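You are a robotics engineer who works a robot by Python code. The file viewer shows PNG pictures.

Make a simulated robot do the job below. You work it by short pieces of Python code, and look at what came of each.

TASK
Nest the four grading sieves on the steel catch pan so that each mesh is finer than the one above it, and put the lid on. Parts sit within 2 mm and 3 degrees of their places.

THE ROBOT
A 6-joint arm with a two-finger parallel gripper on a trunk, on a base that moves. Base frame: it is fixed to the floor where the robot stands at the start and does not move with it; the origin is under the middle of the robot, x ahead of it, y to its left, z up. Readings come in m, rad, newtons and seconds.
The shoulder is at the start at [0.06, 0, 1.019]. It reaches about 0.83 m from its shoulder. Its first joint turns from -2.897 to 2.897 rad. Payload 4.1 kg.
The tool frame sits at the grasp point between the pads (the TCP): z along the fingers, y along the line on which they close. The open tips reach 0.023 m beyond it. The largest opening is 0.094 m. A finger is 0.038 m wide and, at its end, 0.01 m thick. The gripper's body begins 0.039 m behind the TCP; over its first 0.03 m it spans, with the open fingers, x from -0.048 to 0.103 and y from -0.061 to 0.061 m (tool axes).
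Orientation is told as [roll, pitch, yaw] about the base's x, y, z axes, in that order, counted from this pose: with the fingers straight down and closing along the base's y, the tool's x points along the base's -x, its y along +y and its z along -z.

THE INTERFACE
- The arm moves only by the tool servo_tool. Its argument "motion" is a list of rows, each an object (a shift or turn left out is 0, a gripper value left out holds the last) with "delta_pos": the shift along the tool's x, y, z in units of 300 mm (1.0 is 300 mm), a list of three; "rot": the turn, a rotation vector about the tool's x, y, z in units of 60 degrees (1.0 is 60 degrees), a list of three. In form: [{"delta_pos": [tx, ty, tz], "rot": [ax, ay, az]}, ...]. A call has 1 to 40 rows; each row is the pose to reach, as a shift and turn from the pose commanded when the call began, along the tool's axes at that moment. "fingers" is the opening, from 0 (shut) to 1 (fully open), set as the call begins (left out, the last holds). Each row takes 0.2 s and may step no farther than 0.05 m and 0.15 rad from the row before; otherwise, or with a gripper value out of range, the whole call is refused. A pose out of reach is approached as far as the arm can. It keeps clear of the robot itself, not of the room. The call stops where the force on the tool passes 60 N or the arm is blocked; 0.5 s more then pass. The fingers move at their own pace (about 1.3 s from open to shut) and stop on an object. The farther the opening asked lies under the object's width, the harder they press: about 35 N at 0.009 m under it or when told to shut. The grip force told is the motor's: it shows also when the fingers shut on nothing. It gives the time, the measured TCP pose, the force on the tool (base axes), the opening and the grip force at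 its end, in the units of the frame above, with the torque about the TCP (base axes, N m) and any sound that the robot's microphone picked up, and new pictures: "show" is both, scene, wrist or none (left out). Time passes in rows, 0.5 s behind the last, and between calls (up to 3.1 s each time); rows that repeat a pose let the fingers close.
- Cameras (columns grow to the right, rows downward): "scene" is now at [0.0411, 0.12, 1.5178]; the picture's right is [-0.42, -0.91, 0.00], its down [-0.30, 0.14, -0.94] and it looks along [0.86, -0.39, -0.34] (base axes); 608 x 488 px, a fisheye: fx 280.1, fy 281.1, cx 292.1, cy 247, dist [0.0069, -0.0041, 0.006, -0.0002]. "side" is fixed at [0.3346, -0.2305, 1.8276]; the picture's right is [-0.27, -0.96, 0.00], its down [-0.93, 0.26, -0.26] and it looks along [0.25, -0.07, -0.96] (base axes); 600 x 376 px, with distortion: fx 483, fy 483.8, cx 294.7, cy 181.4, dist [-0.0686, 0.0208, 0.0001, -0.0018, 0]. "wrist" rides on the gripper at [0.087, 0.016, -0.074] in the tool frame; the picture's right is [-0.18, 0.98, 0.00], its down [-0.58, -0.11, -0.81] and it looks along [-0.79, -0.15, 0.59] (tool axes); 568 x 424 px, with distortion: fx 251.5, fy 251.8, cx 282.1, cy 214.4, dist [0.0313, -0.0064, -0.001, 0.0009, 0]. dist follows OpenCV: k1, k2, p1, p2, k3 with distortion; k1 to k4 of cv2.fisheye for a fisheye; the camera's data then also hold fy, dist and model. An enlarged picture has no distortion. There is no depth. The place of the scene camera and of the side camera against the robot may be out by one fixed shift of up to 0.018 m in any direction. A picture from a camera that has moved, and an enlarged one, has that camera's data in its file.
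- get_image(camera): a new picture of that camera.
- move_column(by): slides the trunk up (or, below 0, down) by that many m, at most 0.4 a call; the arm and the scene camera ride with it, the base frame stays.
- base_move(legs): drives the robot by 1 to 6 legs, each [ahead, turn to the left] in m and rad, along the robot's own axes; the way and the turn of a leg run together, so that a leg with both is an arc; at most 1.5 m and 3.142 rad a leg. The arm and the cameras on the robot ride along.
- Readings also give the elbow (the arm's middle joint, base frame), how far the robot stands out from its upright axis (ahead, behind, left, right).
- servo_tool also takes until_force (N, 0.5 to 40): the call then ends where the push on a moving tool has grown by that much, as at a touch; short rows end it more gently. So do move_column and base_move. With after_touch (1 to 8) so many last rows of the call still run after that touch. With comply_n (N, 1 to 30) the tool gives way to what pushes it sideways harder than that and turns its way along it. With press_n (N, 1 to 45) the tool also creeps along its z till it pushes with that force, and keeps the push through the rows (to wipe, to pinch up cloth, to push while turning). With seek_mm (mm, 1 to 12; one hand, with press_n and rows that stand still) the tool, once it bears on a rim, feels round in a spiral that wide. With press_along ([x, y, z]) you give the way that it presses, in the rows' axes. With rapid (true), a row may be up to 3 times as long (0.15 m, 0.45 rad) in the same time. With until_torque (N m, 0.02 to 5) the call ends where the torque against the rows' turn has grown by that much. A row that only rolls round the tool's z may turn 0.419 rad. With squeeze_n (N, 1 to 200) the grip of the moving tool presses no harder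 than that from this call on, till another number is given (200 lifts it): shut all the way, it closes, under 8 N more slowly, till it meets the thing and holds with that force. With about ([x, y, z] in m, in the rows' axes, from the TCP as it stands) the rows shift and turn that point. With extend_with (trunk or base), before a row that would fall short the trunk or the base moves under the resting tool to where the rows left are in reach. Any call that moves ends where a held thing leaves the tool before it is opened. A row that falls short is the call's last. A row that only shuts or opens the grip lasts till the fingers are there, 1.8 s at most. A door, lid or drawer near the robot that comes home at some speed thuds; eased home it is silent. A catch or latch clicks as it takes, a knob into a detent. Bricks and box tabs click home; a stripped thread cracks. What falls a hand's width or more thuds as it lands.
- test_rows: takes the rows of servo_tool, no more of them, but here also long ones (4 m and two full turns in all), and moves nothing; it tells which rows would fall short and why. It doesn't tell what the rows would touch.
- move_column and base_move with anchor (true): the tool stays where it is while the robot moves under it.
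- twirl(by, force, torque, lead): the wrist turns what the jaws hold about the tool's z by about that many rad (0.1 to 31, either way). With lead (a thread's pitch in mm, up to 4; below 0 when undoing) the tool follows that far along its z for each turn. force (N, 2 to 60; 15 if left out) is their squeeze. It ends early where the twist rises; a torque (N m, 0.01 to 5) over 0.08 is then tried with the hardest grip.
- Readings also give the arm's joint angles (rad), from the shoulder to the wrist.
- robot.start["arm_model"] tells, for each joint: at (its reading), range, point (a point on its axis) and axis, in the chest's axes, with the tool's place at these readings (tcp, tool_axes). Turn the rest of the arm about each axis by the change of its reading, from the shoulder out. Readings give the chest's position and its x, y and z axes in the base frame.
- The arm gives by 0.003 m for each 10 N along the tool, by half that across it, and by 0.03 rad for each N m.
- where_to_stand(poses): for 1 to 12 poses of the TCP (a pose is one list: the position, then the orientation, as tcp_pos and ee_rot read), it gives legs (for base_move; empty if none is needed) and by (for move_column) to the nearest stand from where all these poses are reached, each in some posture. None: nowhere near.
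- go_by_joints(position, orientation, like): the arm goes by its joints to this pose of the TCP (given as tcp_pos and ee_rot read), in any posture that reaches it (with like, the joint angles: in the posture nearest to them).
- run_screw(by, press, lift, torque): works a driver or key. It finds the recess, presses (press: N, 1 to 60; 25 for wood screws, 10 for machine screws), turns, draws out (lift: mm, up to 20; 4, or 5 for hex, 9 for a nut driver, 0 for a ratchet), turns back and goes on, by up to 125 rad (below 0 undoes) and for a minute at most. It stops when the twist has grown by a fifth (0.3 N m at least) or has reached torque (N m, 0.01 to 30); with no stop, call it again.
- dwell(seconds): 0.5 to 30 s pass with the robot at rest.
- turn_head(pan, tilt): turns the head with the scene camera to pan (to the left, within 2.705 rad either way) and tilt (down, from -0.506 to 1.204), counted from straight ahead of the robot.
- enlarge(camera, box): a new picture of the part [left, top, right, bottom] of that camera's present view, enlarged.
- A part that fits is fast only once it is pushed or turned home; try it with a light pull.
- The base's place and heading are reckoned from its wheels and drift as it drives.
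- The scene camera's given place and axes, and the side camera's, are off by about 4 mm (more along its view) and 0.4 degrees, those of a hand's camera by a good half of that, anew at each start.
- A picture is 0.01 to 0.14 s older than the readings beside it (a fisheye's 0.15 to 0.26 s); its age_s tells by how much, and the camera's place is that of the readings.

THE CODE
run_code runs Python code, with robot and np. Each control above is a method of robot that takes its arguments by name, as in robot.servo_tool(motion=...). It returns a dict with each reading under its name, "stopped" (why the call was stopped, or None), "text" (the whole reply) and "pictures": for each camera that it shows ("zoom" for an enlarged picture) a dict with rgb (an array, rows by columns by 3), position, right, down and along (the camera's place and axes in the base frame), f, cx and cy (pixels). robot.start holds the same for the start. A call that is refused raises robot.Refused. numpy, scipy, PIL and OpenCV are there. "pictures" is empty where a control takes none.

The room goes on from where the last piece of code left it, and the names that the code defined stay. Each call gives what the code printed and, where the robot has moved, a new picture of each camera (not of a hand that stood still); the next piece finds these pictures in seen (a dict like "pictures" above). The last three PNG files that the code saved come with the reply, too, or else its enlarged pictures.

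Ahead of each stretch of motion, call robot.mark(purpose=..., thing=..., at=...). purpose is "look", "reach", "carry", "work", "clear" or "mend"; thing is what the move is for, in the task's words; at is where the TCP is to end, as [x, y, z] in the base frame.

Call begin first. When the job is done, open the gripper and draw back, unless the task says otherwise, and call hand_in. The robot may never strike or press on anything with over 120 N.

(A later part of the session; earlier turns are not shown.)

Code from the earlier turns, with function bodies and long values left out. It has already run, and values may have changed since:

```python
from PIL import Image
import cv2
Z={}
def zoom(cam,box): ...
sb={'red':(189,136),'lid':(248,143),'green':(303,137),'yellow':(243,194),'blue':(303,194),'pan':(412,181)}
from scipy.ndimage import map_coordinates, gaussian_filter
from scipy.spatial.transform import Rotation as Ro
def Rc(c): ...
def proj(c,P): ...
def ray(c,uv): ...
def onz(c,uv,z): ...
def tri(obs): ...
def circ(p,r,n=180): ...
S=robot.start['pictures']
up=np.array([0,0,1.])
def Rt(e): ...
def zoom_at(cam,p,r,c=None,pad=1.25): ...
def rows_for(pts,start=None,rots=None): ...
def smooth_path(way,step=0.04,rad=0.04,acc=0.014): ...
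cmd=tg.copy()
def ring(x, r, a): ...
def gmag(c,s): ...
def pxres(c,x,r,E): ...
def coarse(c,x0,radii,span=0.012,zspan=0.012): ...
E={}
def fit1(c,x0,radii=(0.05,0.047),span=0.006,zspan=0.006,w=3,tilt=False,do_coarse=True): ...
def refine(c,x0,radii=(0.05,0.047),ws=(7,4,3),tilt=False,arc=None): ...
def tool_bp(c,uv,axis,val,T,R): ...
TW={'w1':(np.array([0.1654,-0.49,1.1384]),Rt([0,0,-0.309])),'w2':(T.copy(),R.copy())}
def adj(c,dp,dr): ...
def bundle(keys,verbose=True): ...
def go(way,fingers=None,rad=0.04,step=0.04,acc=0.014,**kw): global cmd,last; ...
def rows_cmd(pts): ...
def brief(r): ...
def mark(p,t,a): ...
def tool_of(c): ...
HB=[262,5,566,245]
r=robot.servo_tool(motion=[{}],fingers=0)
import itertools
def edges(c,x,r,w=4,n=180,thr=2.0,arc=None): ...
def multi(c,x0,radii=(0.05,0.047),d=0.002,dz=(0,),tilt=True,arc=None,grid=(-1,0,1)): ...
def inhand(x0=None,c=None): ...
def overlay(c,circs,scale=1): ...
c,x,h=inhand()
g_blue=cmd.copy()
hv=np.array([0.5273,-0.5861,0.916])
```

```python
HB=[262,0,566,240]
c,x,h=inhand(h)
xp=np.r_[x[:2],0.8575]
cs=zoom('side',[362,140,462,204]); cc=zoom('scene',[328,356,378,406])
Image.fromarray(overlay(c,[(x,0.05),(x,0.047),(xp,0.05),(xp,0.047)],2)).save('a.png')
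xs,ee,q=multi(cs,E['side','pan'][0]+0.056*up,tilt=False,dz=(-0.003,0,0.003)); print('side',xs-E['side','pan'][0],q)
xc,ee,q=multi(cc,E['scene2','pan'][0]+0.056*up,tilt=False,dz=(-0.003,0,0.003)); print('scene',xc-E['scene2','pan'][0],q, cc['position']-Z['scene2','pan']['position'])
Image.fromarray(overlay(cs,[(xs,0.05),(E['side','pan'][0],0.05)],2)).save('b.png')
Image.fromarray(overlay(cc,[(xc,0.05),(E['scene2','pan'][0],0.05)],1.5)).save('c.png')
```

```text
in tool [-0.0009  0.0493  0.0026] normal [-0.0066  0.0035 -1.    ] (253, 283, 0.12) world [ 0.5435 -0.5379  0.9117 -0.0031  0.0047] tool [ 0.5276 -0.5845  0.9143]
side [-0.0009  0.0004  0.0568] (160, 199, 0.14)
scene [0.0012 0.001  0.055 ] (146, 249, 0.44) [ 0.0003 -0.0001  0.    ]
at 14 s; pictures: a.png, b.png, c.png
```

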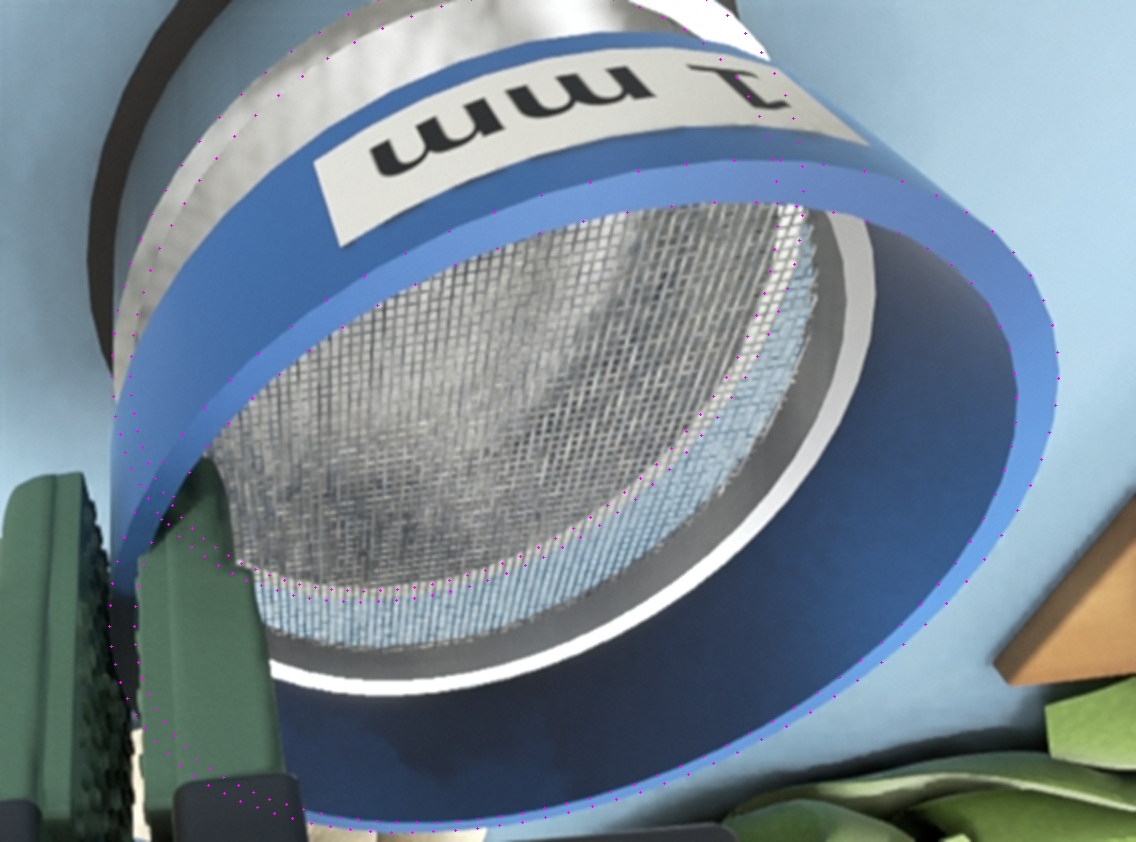

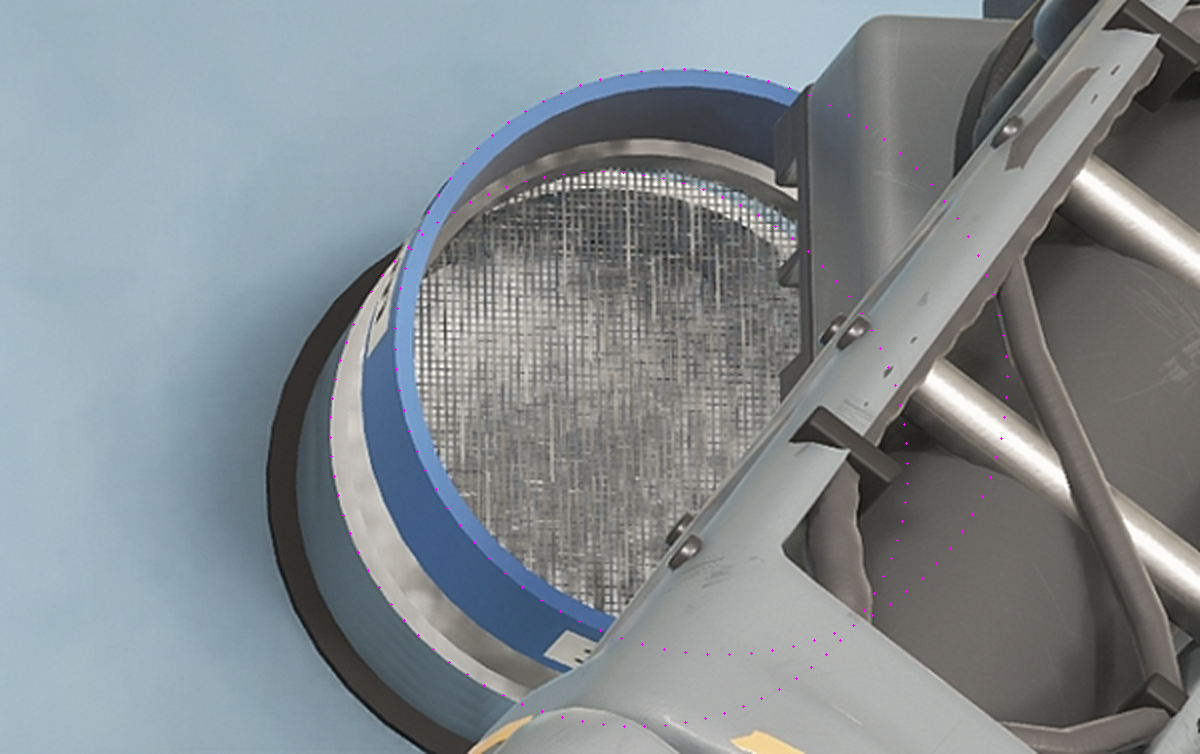

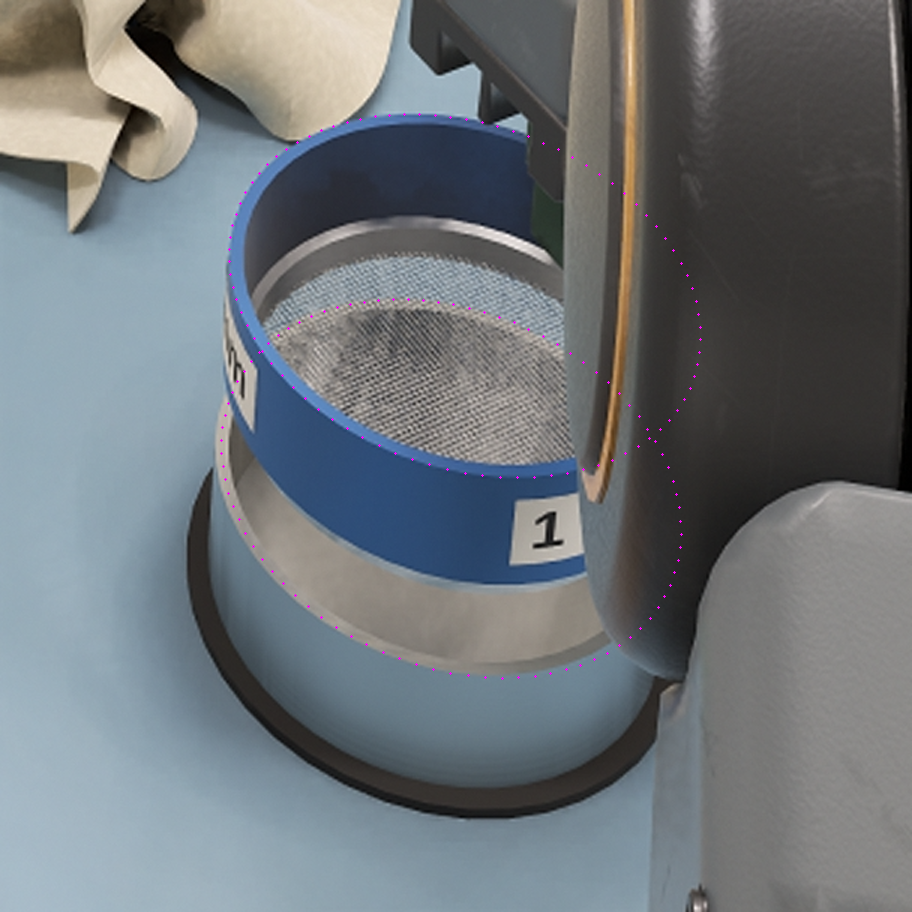

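```python
xp2,ee,q=multi(c,xp,tilt=False,d=0.001,dz=(-0.001,0,0.001)); print(xp2,q,xp2-x[:3])
dd=xp2-x[:3]
assert np.linalg.norm(dd[:2])<0.002
corr=np.r_[0.6*dd[:2]+0.4*np.array([0.0003,-0.0006]),0]; print(corr)
tg=cmd+corr-0.029*up
mark('carry','1 mm grading sieve (blue)',tg+0.003*up)
r=go([cmd+corr-0.007*up,tg],rad=0.003,step=0.004,acc=0.002,until_force=4)
print(r['text'])
```

```text
[ 0.5436 -0.5375  0.8567] (134, 226, 0.41) [ 0.0001  0.0004 -0.055 ]
[ 0.0002 -0.      0.    ]
cmd [ 0.5279 -0.586   0.8916] {'t': 16.4, 'stopped': "stopped in row 10: the force on the tool changed by as much as was asked; the commanded pose now lies on the row's line, as far along as the tool got", 'tcp_pos': [0.5279, -0.586, 0.8916], 'ee_rot': [0.001, 0.0, -0.307], 'contact_force': [-0.7, 0.0, 1.3], 'moment': [0.0, 0.0, 0.01], 'grip_width': 0.0055, 'grip_force': 34.9} []
t: 16.4
tcp_pos: [0.5279, -0.586, 0.8916]
ee_rot: [0.001, 0.0, -0.307]
contact_force: [-0.7, 0.0, 1.3]
moment: [0.0, 0.0, 0.01]
grip_width: 0.0055
grip_force: 34.9
joint angles: [0.651, 0.845, 0.0, 1.232, 0.002, 1.066, -0.653]
elbow: [0.3491, -0.3325, 1.1989]
joints allow a turn about the tool's z of: [3.665, -2.269]
trunk travel left (down, up): [-0.449, 0.141]
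robot x, y, heading: [0.1464, -0.1008, -0.306]
stands out: [0.567, 0.264, 0.268, 0.399]
chest position: [0.1446, -0.1016, 1.0185]
chest axes: [[0.9532, -0.3025, 0.0], [0.3025, 0.9532, 0.0], [0.0, 0.0, 1.0]]
head pan, tilt: [-0.431, 0.342]
stopped in row 10: the force on the tool changed by as much as was asked; the commanded pose now lies on the row's line, as far along as the tool got
at 16 s; pictures: scene, wrist, side
```

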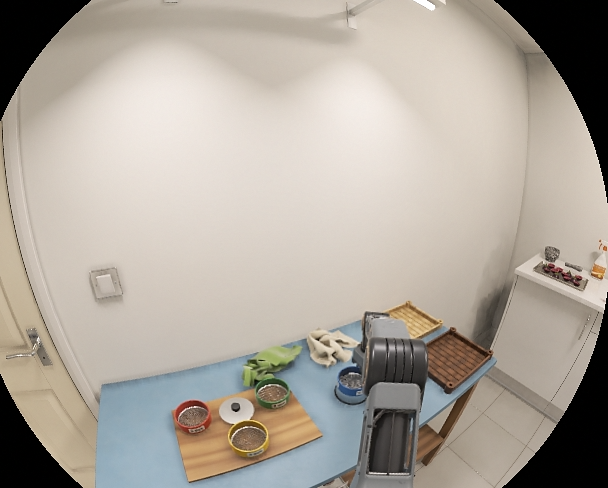

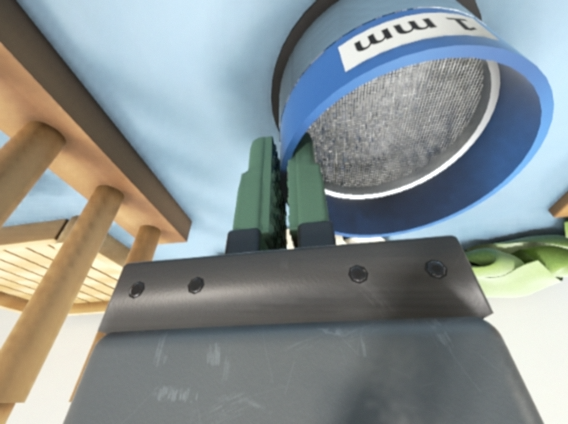

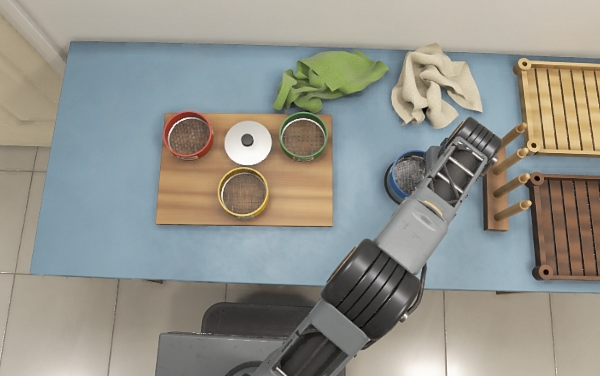

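```python
c,x,h=inhand(h)
cs=zoom('side',[362,140,462,204]); cc=zoom('scene',[328,356,378,406])
xs,ee,q=multi(cs,E['side','pan'][0]+0.03*up,tilt=False,dz=(-0.003,0,0.003)); print('side',xs-E['side','pan'][0],q)
xc,ee,q=multi(cc,E['scene2','pan'][0]+0.03*up,tilt=False,dz=(-0.003,0,0.003)); print('scene',xc-E['scene2','pan'][0],q)
Image.fromarray(overlay(c,[],2)).save('a.png');Image.fromarray(overlay(cc,[],1.5)).save('c.png')
```

```text
in tool [-0.001   0.0493  0.0025] normal [-0.0068  0.0013 -1.    ] (274, 305, 0.13) world [ 0.5435 -0.5383  0.8864  0.0022  0.0052] tool [ 0.5276 -0.585   0.8888]
side [0.0005 0.0002 0.0292] (156, 203, 0.11)
scene [ 0.0033 -0.0009  0.0268] (183, 234, 0.25)
at 16 s; pictures: a.png, c.png
```

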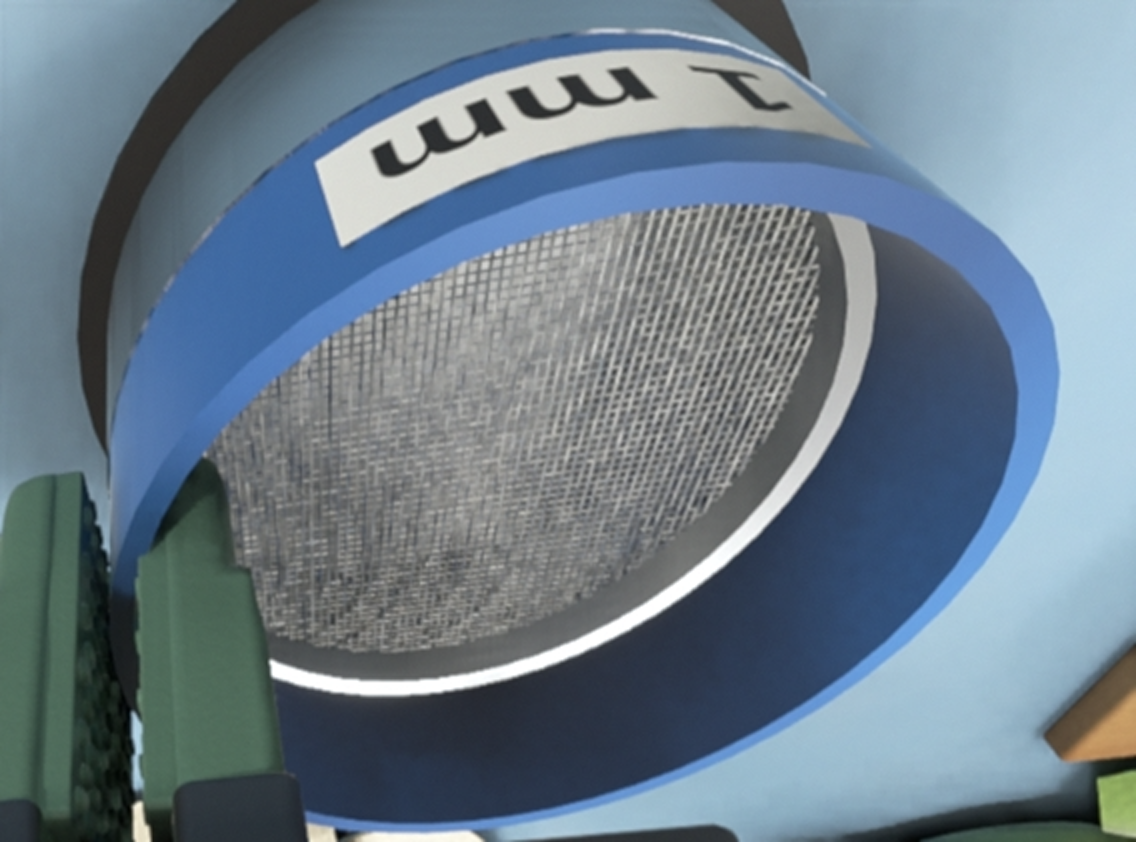

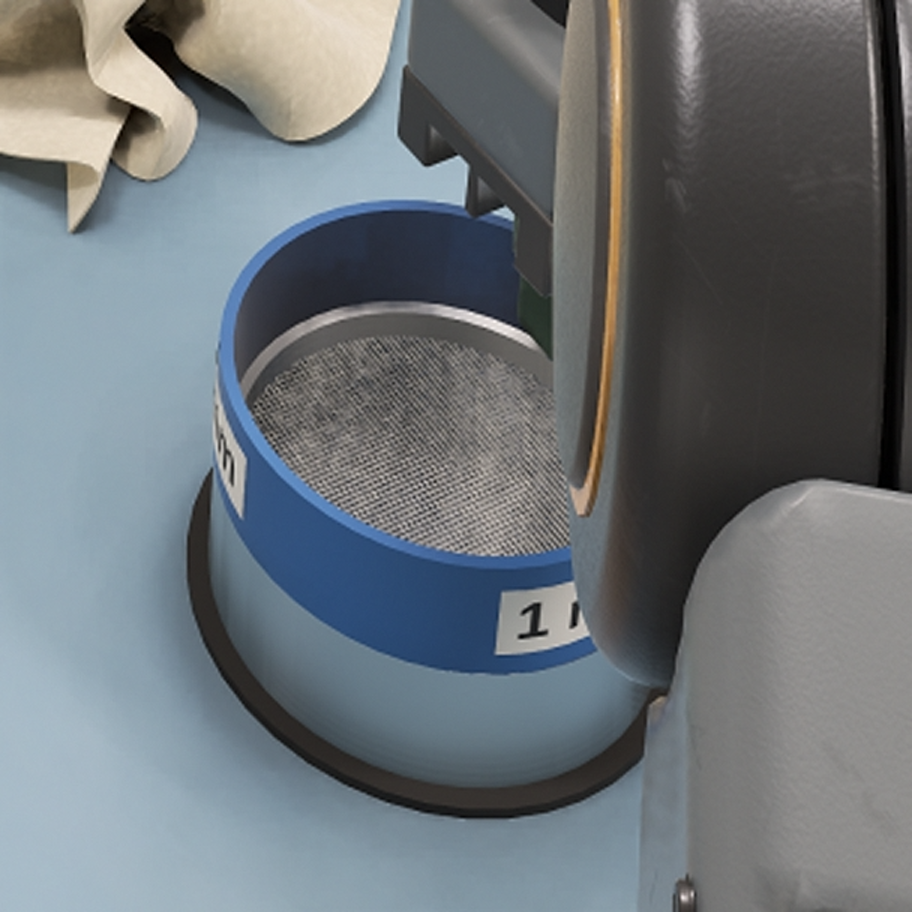

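```python
seat={'blue':cmd.copy()}; stackxy=np.array([0.5275,-0.5859])
PB={'red':[0.7574,-0.1057,0.8693],'lid':[0.7147,-0.224,0.8422],'green':[0.6921,-0.341,0.8693],'yellow':[0.6049,-0.1904,0.8693],'blue':[0.5724,-0.308,0.8693],'pan':[0.5454,-0.5395,0.8571]}
PB={k:np.array(v) for k,v in PB.items()}
def gpos(k): return g_blue-[0.0022,0.0013,0]+PB[k]-PB['blue']
cmd=np.r_[tg[:2],cmd[2]]
mark('clear','1 mm grading sieve (blue)',cmd)
r=robot.servo_tool(motion=[{}],fingers=0.27); brief(r)
assert r['grip_width']>0.02
g=gpos('red')
mark('reach','2 mm grading sieve (red)',g)
go([np.r_[cmd[:2],0.965],np.r_[g[:2],0.965],g+0.045*up],rad=[0.04,0.045],step=0.045,acc=0.014)
def hover_fit(g):
    c=zoom('wrist',[262,0,530,215]); Tt,Rr=tool_of(c)
    ideal=Tt+(g-cmd)+Rr@np.array([-0.0009,0.0491,0.0017])
    x,ee,q=multi(c,ideal,tilt=False,dz=(-0.002,0,0.002))
    print('off from ideal',x-ideal,q,'tool',Tt,'tool-cmd',Tt-cmd)
    Image.fromarray(overlay(c,[(x,0.05),(x,0.047)],1.5)).save('a.png')
    return x-ideal
off=hover_fit(g)
```

```text
cmd [ 0.5275 -0.5861  0.8916] {'t': 17.1, 'stopped': None, 'tcp_pos': [0.5284, -0.587, 0.8899], 'ee_rot': [0.001, 0.0, -0.307], 'contact_force': [-0.3, 0.0, -0.4], 'moment': [0.0, 0.0, -0.01], 'grip_width': 0.0253, 'grip_force': 0.1} ['mean force: [-0.16, -0.51, 0.36]']
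cmd [ 0.7398 -0.1523  0.9162] {'t': 20.7, 'stopped': None, 'tcp_pos': [0.7418, -0.1513, 0.9155], 'ee_rot': [0.001, 0.0, -0.307], 'contact_force': [0.9, 0.4, -1.1], 'moment': [-0.03, 0.0, 0.02], 'grip_width': 0.0253, 'grip_force': 0.1} []
off from ideal [-0.0015 -0.0006  0.0029] (260, 308, 0.28) tool [ 0.7403 -0.1501  0.9137] tool-cmd [ 0.0005  0.0022 -0.0025]
at 21 s; pictures: scene, wrist, side, a.png
```

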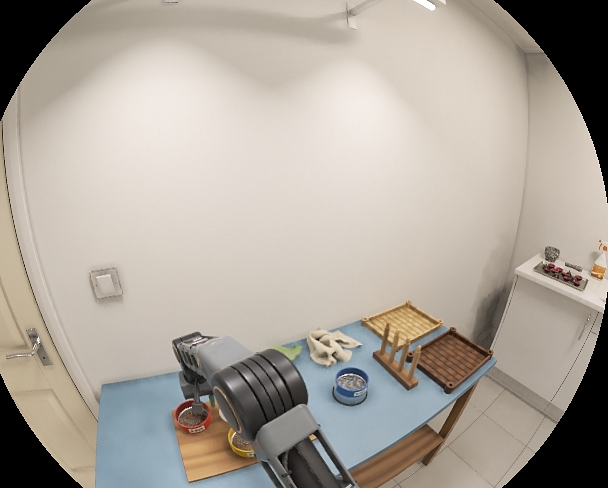

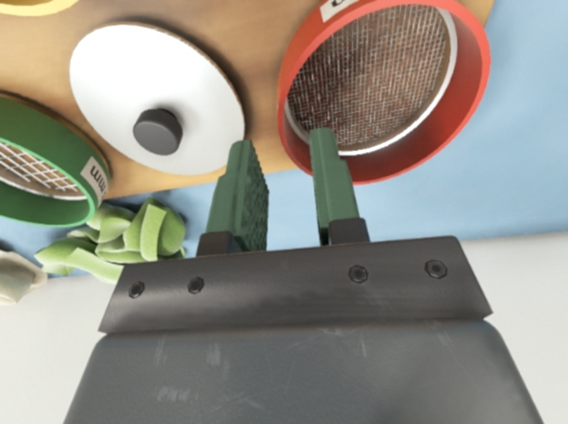

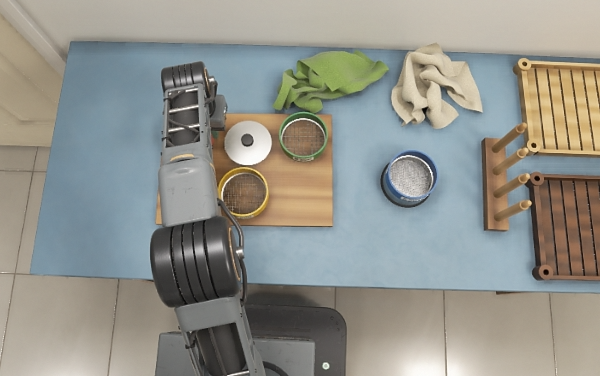

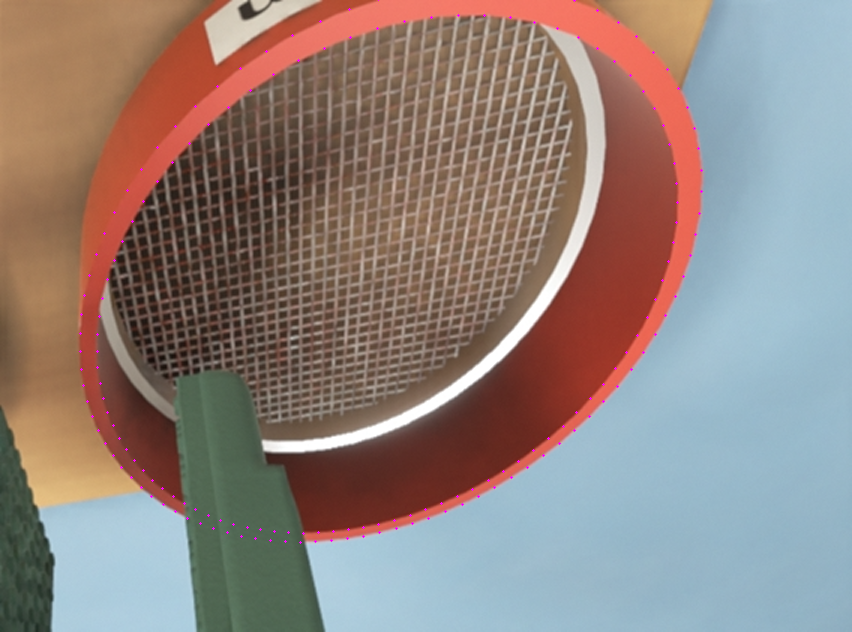

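```python
Z['w4','lid']=zoom('wrist',[55,10,265,185]); TW['w4']=tool_of(Z['w4','lid'])
def stack_check(n,save=None):
    p=E['side','pan'][0]+0.0295*n*up
    u=proj(S['side'],p-0.015*n*up)[0].astype(int)
    cs=zoom('side',[int(u[0]-55),int(u[1]-40),int(u[0]+55),int(u[1]+40)])
    xs,ee,q=multi(cs,p,tilt=False,dz=(-0.003,0,0.003),d=0.001); xt=refine(cs,xs,tilt=True,ws=(3,3))[0]
    print('side: top rim from pan',xs-E['side','pan'][0],q,'tilt',xt[3:])
    if save: Image.fromarray(overlay(cs,[(xs,0.05)],1.5)).save(save)
    return xs
print('pan tilt',refine(Z['side','pan'],E['side','pan'][0],tilt=True,ws=(3,3))[0][3:])
s1=stack_check(1,'b.png')
g=g+np.r_[off[:2],0.0005]; cmd=cmd-0.0013*up
mark('reach','2 mm grading sieve (red)',g)
r=go([g],step=0.02,acc=0.008)
assert not r['stopped'] and np.linalg.norm(r['contact_force'])<4
c,x,h=inhand()
assert abs(h[0]+0.0009)<0.003 and abs(h[1]-0.0491)<0.003
r=robot.servo_tool(motion=[{}],fingers=0); last=r; brief(r)
c,x,h=inhand()
Image.fromarray(overlay(c,[(x,0.05),(x,0.047)],1.5)).save('a.png')
```

```text
pan tilt [ 0.0008 -0.0016]
side: top rim from pan [0.0013 0.0036 0.0229] (65, 203, 0.95) tilt [ 0.028  -0.0123]
cmd [ 0.7383 -0.1528  0.8717] {'t': 22.0, 'stopped': None, 'tcp_pos': [0.7392, -0.1508, 0.8712], 'ee_rot': [0.001, 0.001, -0.307], 'contact_force': [-0.8, 1.1, 0.8], 'moment': [0.01, 0.01, 0.0], 'grip_width': 0.0253, 'grip_force': 0.1} []
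in tool [-0.0017  0.0496  0.0017] normal [-0.0065  0.0013 -1.    ] (290, 316, 0.1) world [ 0.7542 -0.1036  0.869   0.0007  0.0051] tool [ 0.7375 -0.1504  0.8706]
cmd [ 0.7383 -0.1528  0.8717] {'t': 23.0, 'stopped': None, 'tcp_pos': [0.7393, -0.1508, 0.8713], 'ee_rot': [0.001, 0.0, -0.307], 'contact_force': [0.3, -0.7, -0.2], 'moment': [-0.05, 0.01, -0.02], 'grip_width': 0.0056, 'grip_force': 35.1} ['mean force: [-0.04, 0.04, -0.17]']
in tool [-0.0007  0.0489  0.0016] normal [-0.0076 -0.0002 -1.    ] (275, 297, 0.1) world [ 0.7531 -0.1041  0.8692  0.0017  0.0054] tool [ 0.7377 -0.1505  0.8708]
at 23 s; pictures: scene, wrist, side, b.png, a.png
```

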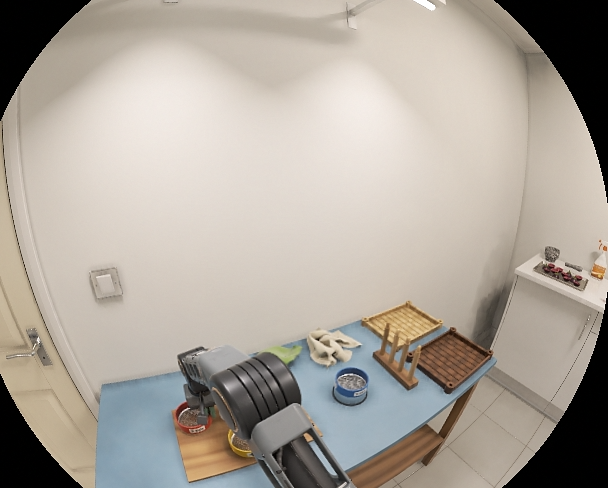

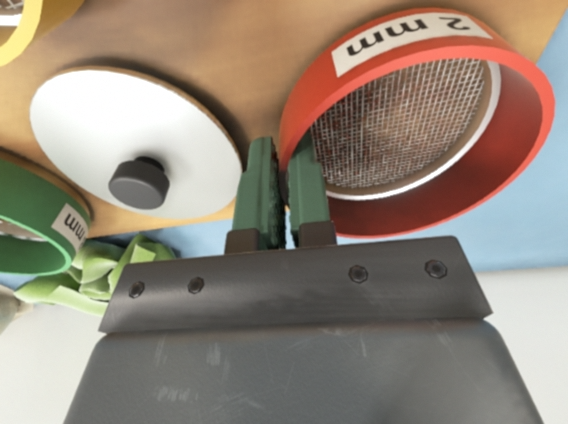

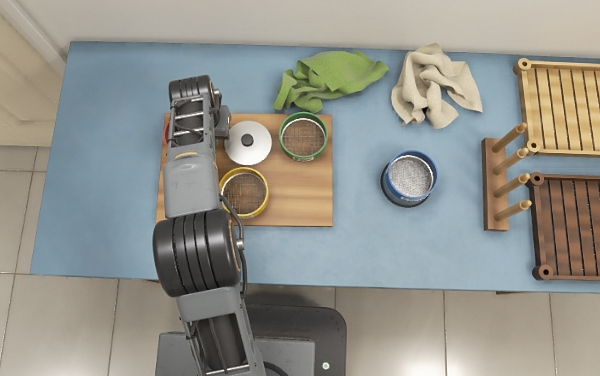

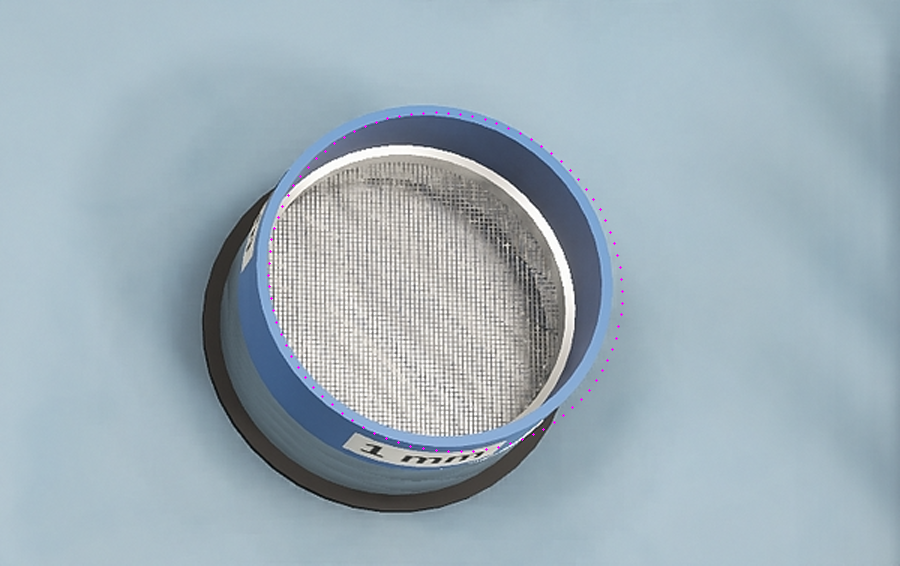

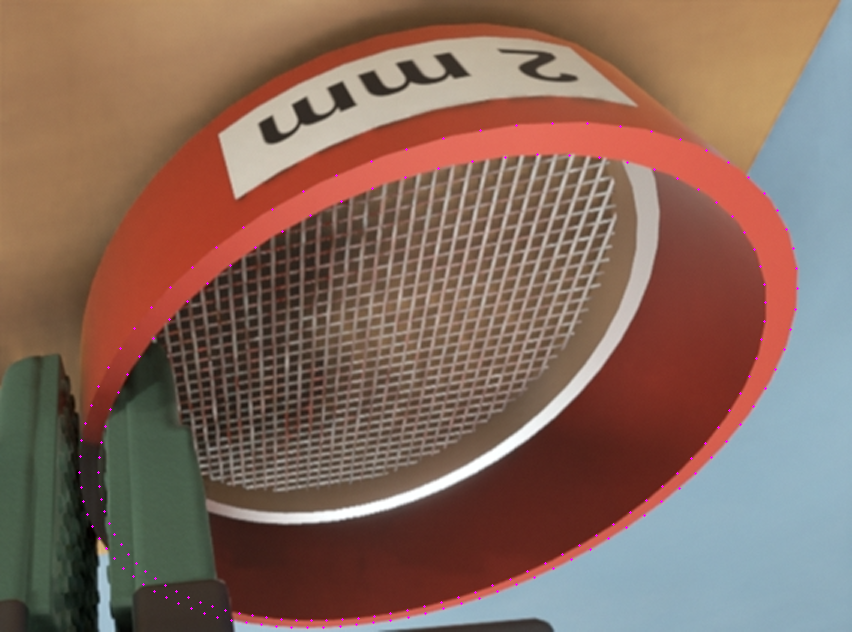

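```python
cs=zoom('side',[362,140,462,214]); cc=zoom('scene',[325,356,375,408])
xs,ee,q=multi(cs,E['side','pan'][0]+[0.003,0.004,0.0295],tilt=False,dz=(-0.003,0,0.003),grid=(-2,-1,0,1,2)); print('side',xs-E['side','pan'][0],q,refine(cs,xs,tilt=True,ws=(3,3))[0][3:])
xc,ee,q=multi(cc,E['scene2','pan'][0]+xs-E['side','pan'][0],tilt=False,dz=(-0.003,0,0.003)); print('scene',xc-E['scene2','pan'][0],q)
for k in ('yellow','green'):
    u,v=sb[k]; cz=zoom('side',[u-50,v-32,u+50,v+32]); print(k,multi(cz,E['side',k][0],tilt=False)[0]-E['side',k][0])
p0=E['side','pan'][0]; d=np.r_[(xs-p0)[:2],0]
Image.fromarray(np.hstack([overlay(Z['side','pan'],[(p0,0.05),(p0-0.036*up,0.056)],1.5),overlay(cs,[(xs,0.05),(p0-0.036*up,0.056)],1.5)])).save('a.png')
Image.fromarray(np.hstack([overlay(Z['scene2','pan'],[(E['scene2','pan'][0]-0.036*up,0.056)],1.2),overlay(cc,[(xc,0.05),(E['scene2','pan'][0]-0.036*up,0.056)],1.2)])).save('b.png')
print(smooth_path([[0.5275,-0.5861,0.8916],[0.5275,-0.5861,0.965],np.r_[g[:2],0.965],g+0.045*up],rad=[0.04,0.045],step=0.045,acc=0.014)[:6]-[0.5275,-0.5861,0.8916])
```

```text
side [0.0025 0.008  0.0293] (297, 328, 0.08) [ 0.0007 -0.0046]
scene [0.0045 0.0079 0.0282] (241, 354, 0.42)
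yellow [ 0.0002  0.0001 -0.0007]
green [ 0.0001  0.     -0.0004]
[[0.     0.     0.0082]
 [0.     0.     0.0301]
 [0.0043 0.0089 0.0633]
 [0.0225 0.0462 0.0734]
 [0.0417 0.0858 0.0734]
 [0.061  0.1254 0.0734]]
at 23 s; pictures: a.png, b.png
```

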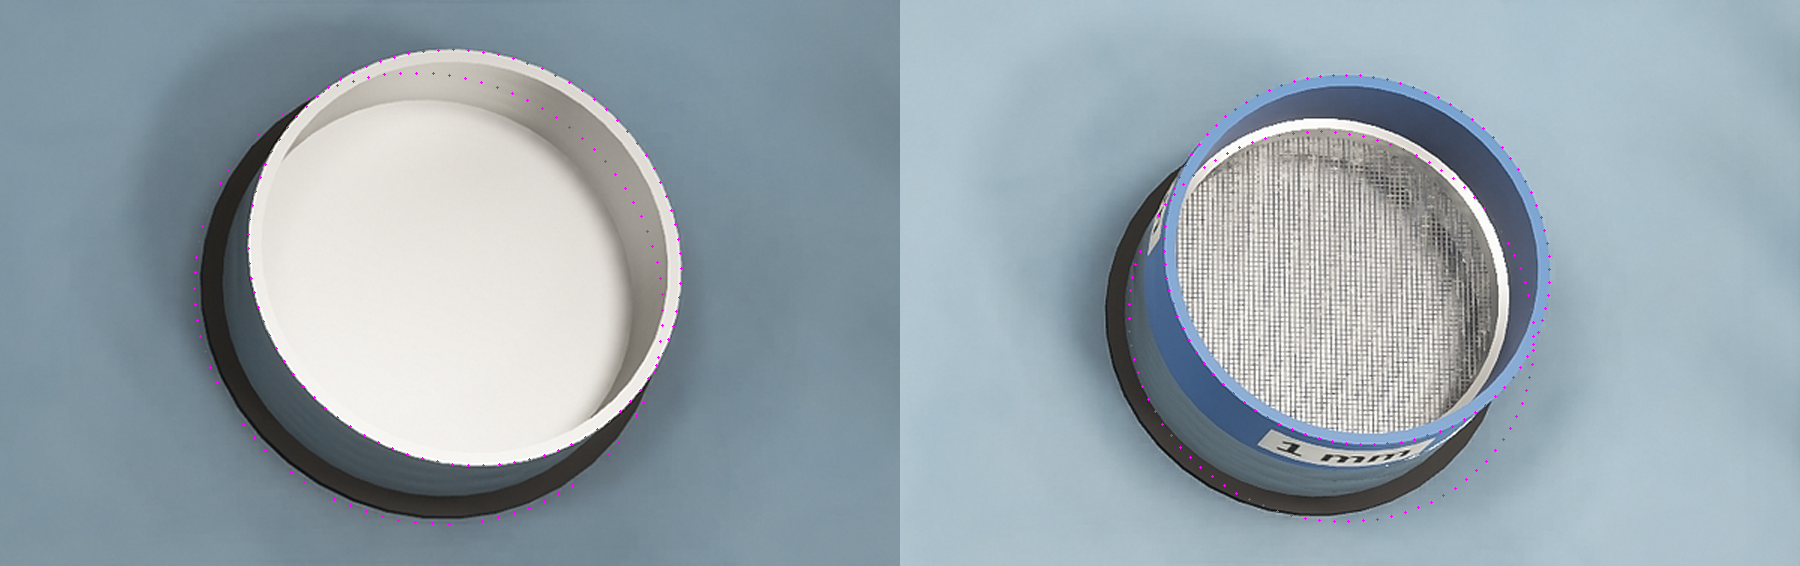

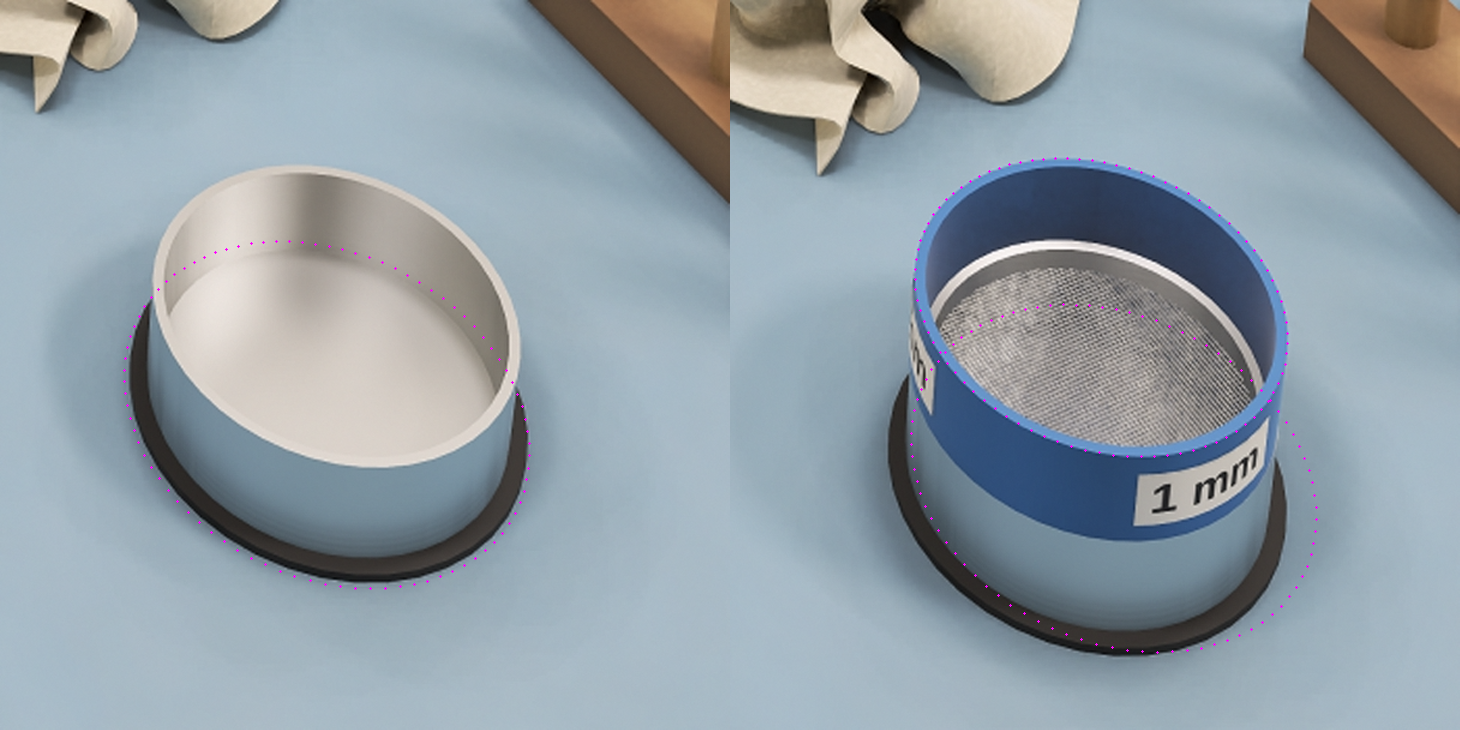

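```python
Z['w5','lid']=zoom('wrist',[20,55,255,235]); TW['w5']=tool_of(Z['w5','lid'])
s1=xs.copy(); side_ref=E['side','pan'][0]+[0.0005,0.0002,0.0292]
sxy=stackxy+1.02*(s1-side_ref)[:2]
hv=np.r_[sxy,0.946]
mark('carry','2 mm grading sieve (red)',np.r_[sxy,0.9205])
go([np.r_[cmd[:2],0.98],np.r_[hv[:2],0.98],hv],rad=[0.05,0.034],step=0.035,acc=0.008)
def rel_fit(x,c,gap=0.0545):
    xp,ee,q=multi(c,x[:3]-gap*up,tilt=False,d=0.0015,dz=(-0.0015,0,0.0015)); print('lower rim - held',xp-x[:3],q)
    Image.fromarray(overlay(c,[(x,0.05),(x,0.047),(xp,0.05),(xp,0.047)],2)).save('a.png')
    return xp-x[:3]
def side_fit(p,save=None,grid=(-1,0,1)):
    u=proj(S['side'],p-0.02*up)[0].astype(int)
    cs=zoom('side',[int(u[0]-55),int(u[1]-40),int(u[0]+55),int(u[1]+40)])
    xs,ee,q=multi(cs,p,tilt=False,dz=(-0.003,0,0.003),grid=grid); print('side fit - expected',xs-p,q,'tilt',refine(cs,xs,tilt=True,ws=(3,3))[0][3:])
    if save: Image.fromarray(overlay(cs,[(xs,0.05)],1.5)).save(save)
    return xs
c,x,h=inhand(h); dd=rel_fit(x,c); xs=side_fit(s1+0.0545*up,'b.png')
```

```text
cmd [ 0.5296 -0.5779  0.946 ] {'t': 27.5, 'stopped': None, 'tcp_pos': [0.5302, -0.5794, 0.9464], 'ee_rot': [0.001, 0.001, -0.307], 'contact_force': [1.1, -0.8, -1.5], 'moment': [0.0, 0.0, 0.01], 'grip_width': 0.0055, 'grip_force': 35.4} []
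in tool [-0.0008  0.049   0.0016] normal [-0.0069 -0.0014 -1.    ] (252, 295, 0.21) world [ 0.5452 -0.531   0.943   0.0051  0.0053] tool [ 0.5295 -0.5774  0.9445]
lower rim - held [ 0.0007  0.0011 -0.0555] (114, 220, 0.46)
side fit - expected [-0.0002 -0.0014 -0.0009] (168, 225, 0.16) tilt [-0.0048  0.0044]
at 28 s; pictures: scene, wrist, side, a.png, b.png
```

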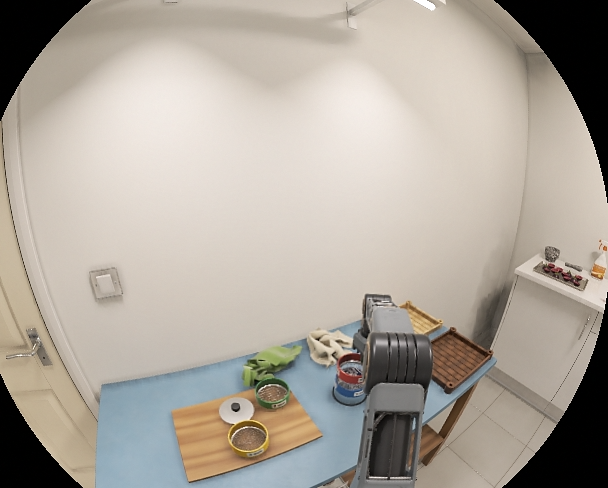

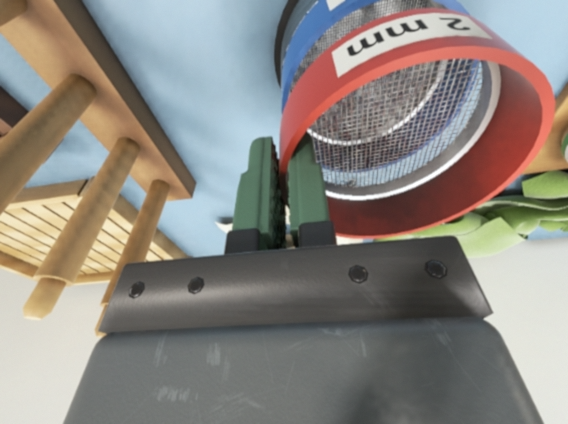

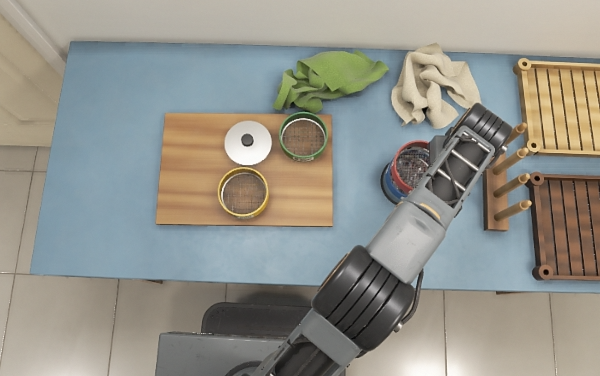

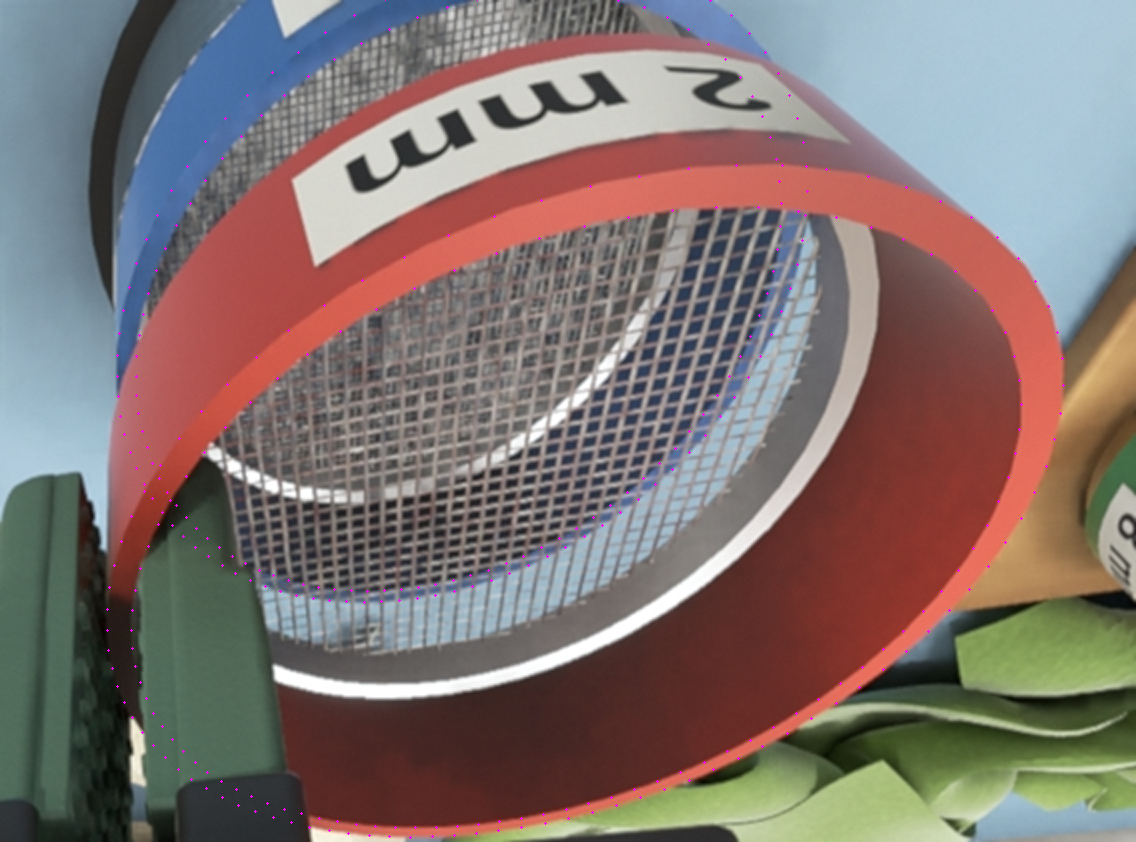

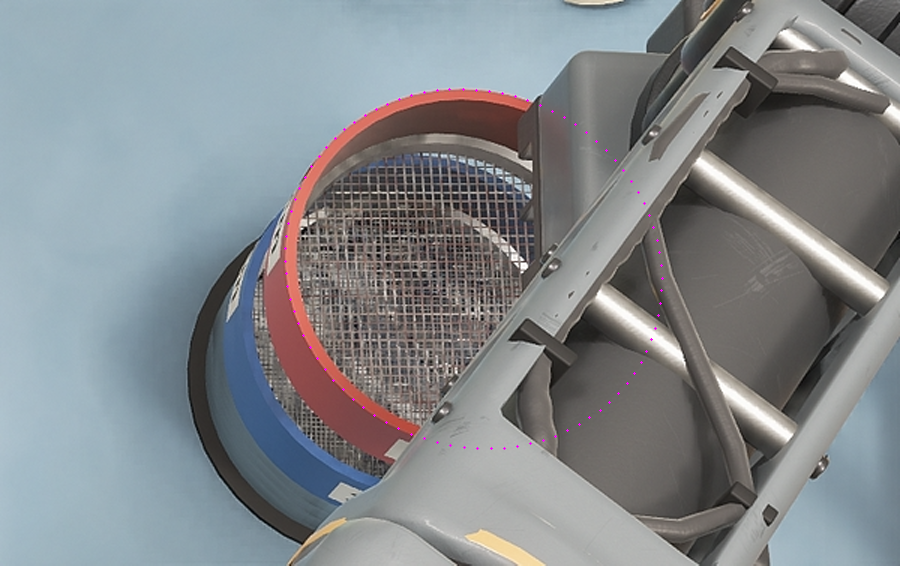

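```python
def lower(name,corr,drop=0.029):
    global cmd
    corr=np.r_[corr,0]; tg=cmd+corr-drop*up
    mark('carry',name,tg+0.003*up)
    r=go([cmd+corr-0.007*up,tg],rad=0.003,step=0.004,acc=0.002,until_force=4)
    cmd=np.r_[tg[:2],cmd[2]]
    return r
r=lower('2 mm grading sieve (red)',[0.0006,0.001])
c,x,h=inhand(h); s2=side_fit(s1+0.0294*up,'b.png'); cc=zoom('scene',[322,350,378,406])
Image.fromarray(overlay(c,[],2)).save('a.png');Image.fromarray(overlay(cc,[],1.5)).save('c.png')
```

```text
cmd [ 0.5313 -0.5785  0.9203] {'t': 30.1, 'stopped': "stopped in row 10: the force on the tool changed by as much as was asked; the commanded pose now lies on the row's line, as far along as the tool got", 'tcp_pos': [0.5313, -0.5785, 0.9203], 'ee_rot': [0.001, 0.0, -0.307], 'contact_force': [-0.1, 0.1, -0.3], 'moment': [-0.02, 0.0, 0.02], 'grip_width': 0.0055, 'grip_force': 35.0} []
in tool [-0.0008  0.049   0.0016] normal [-0.0069 -0.0006 -1.    ] (259, 296, 0.16) world [ 0.5464 -0.5299  0.9179  0.0017  0.0043] tool [ 0.5307 -0.5763  0.9195]
side fit - expected [ 0.0004 -0.0001 -0.0007] (170, 214, 0.12) tilt [-0.0019  0.0096]
at 30 s; pictures: scene, wrist, side, b.png, a.png, c.png
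```

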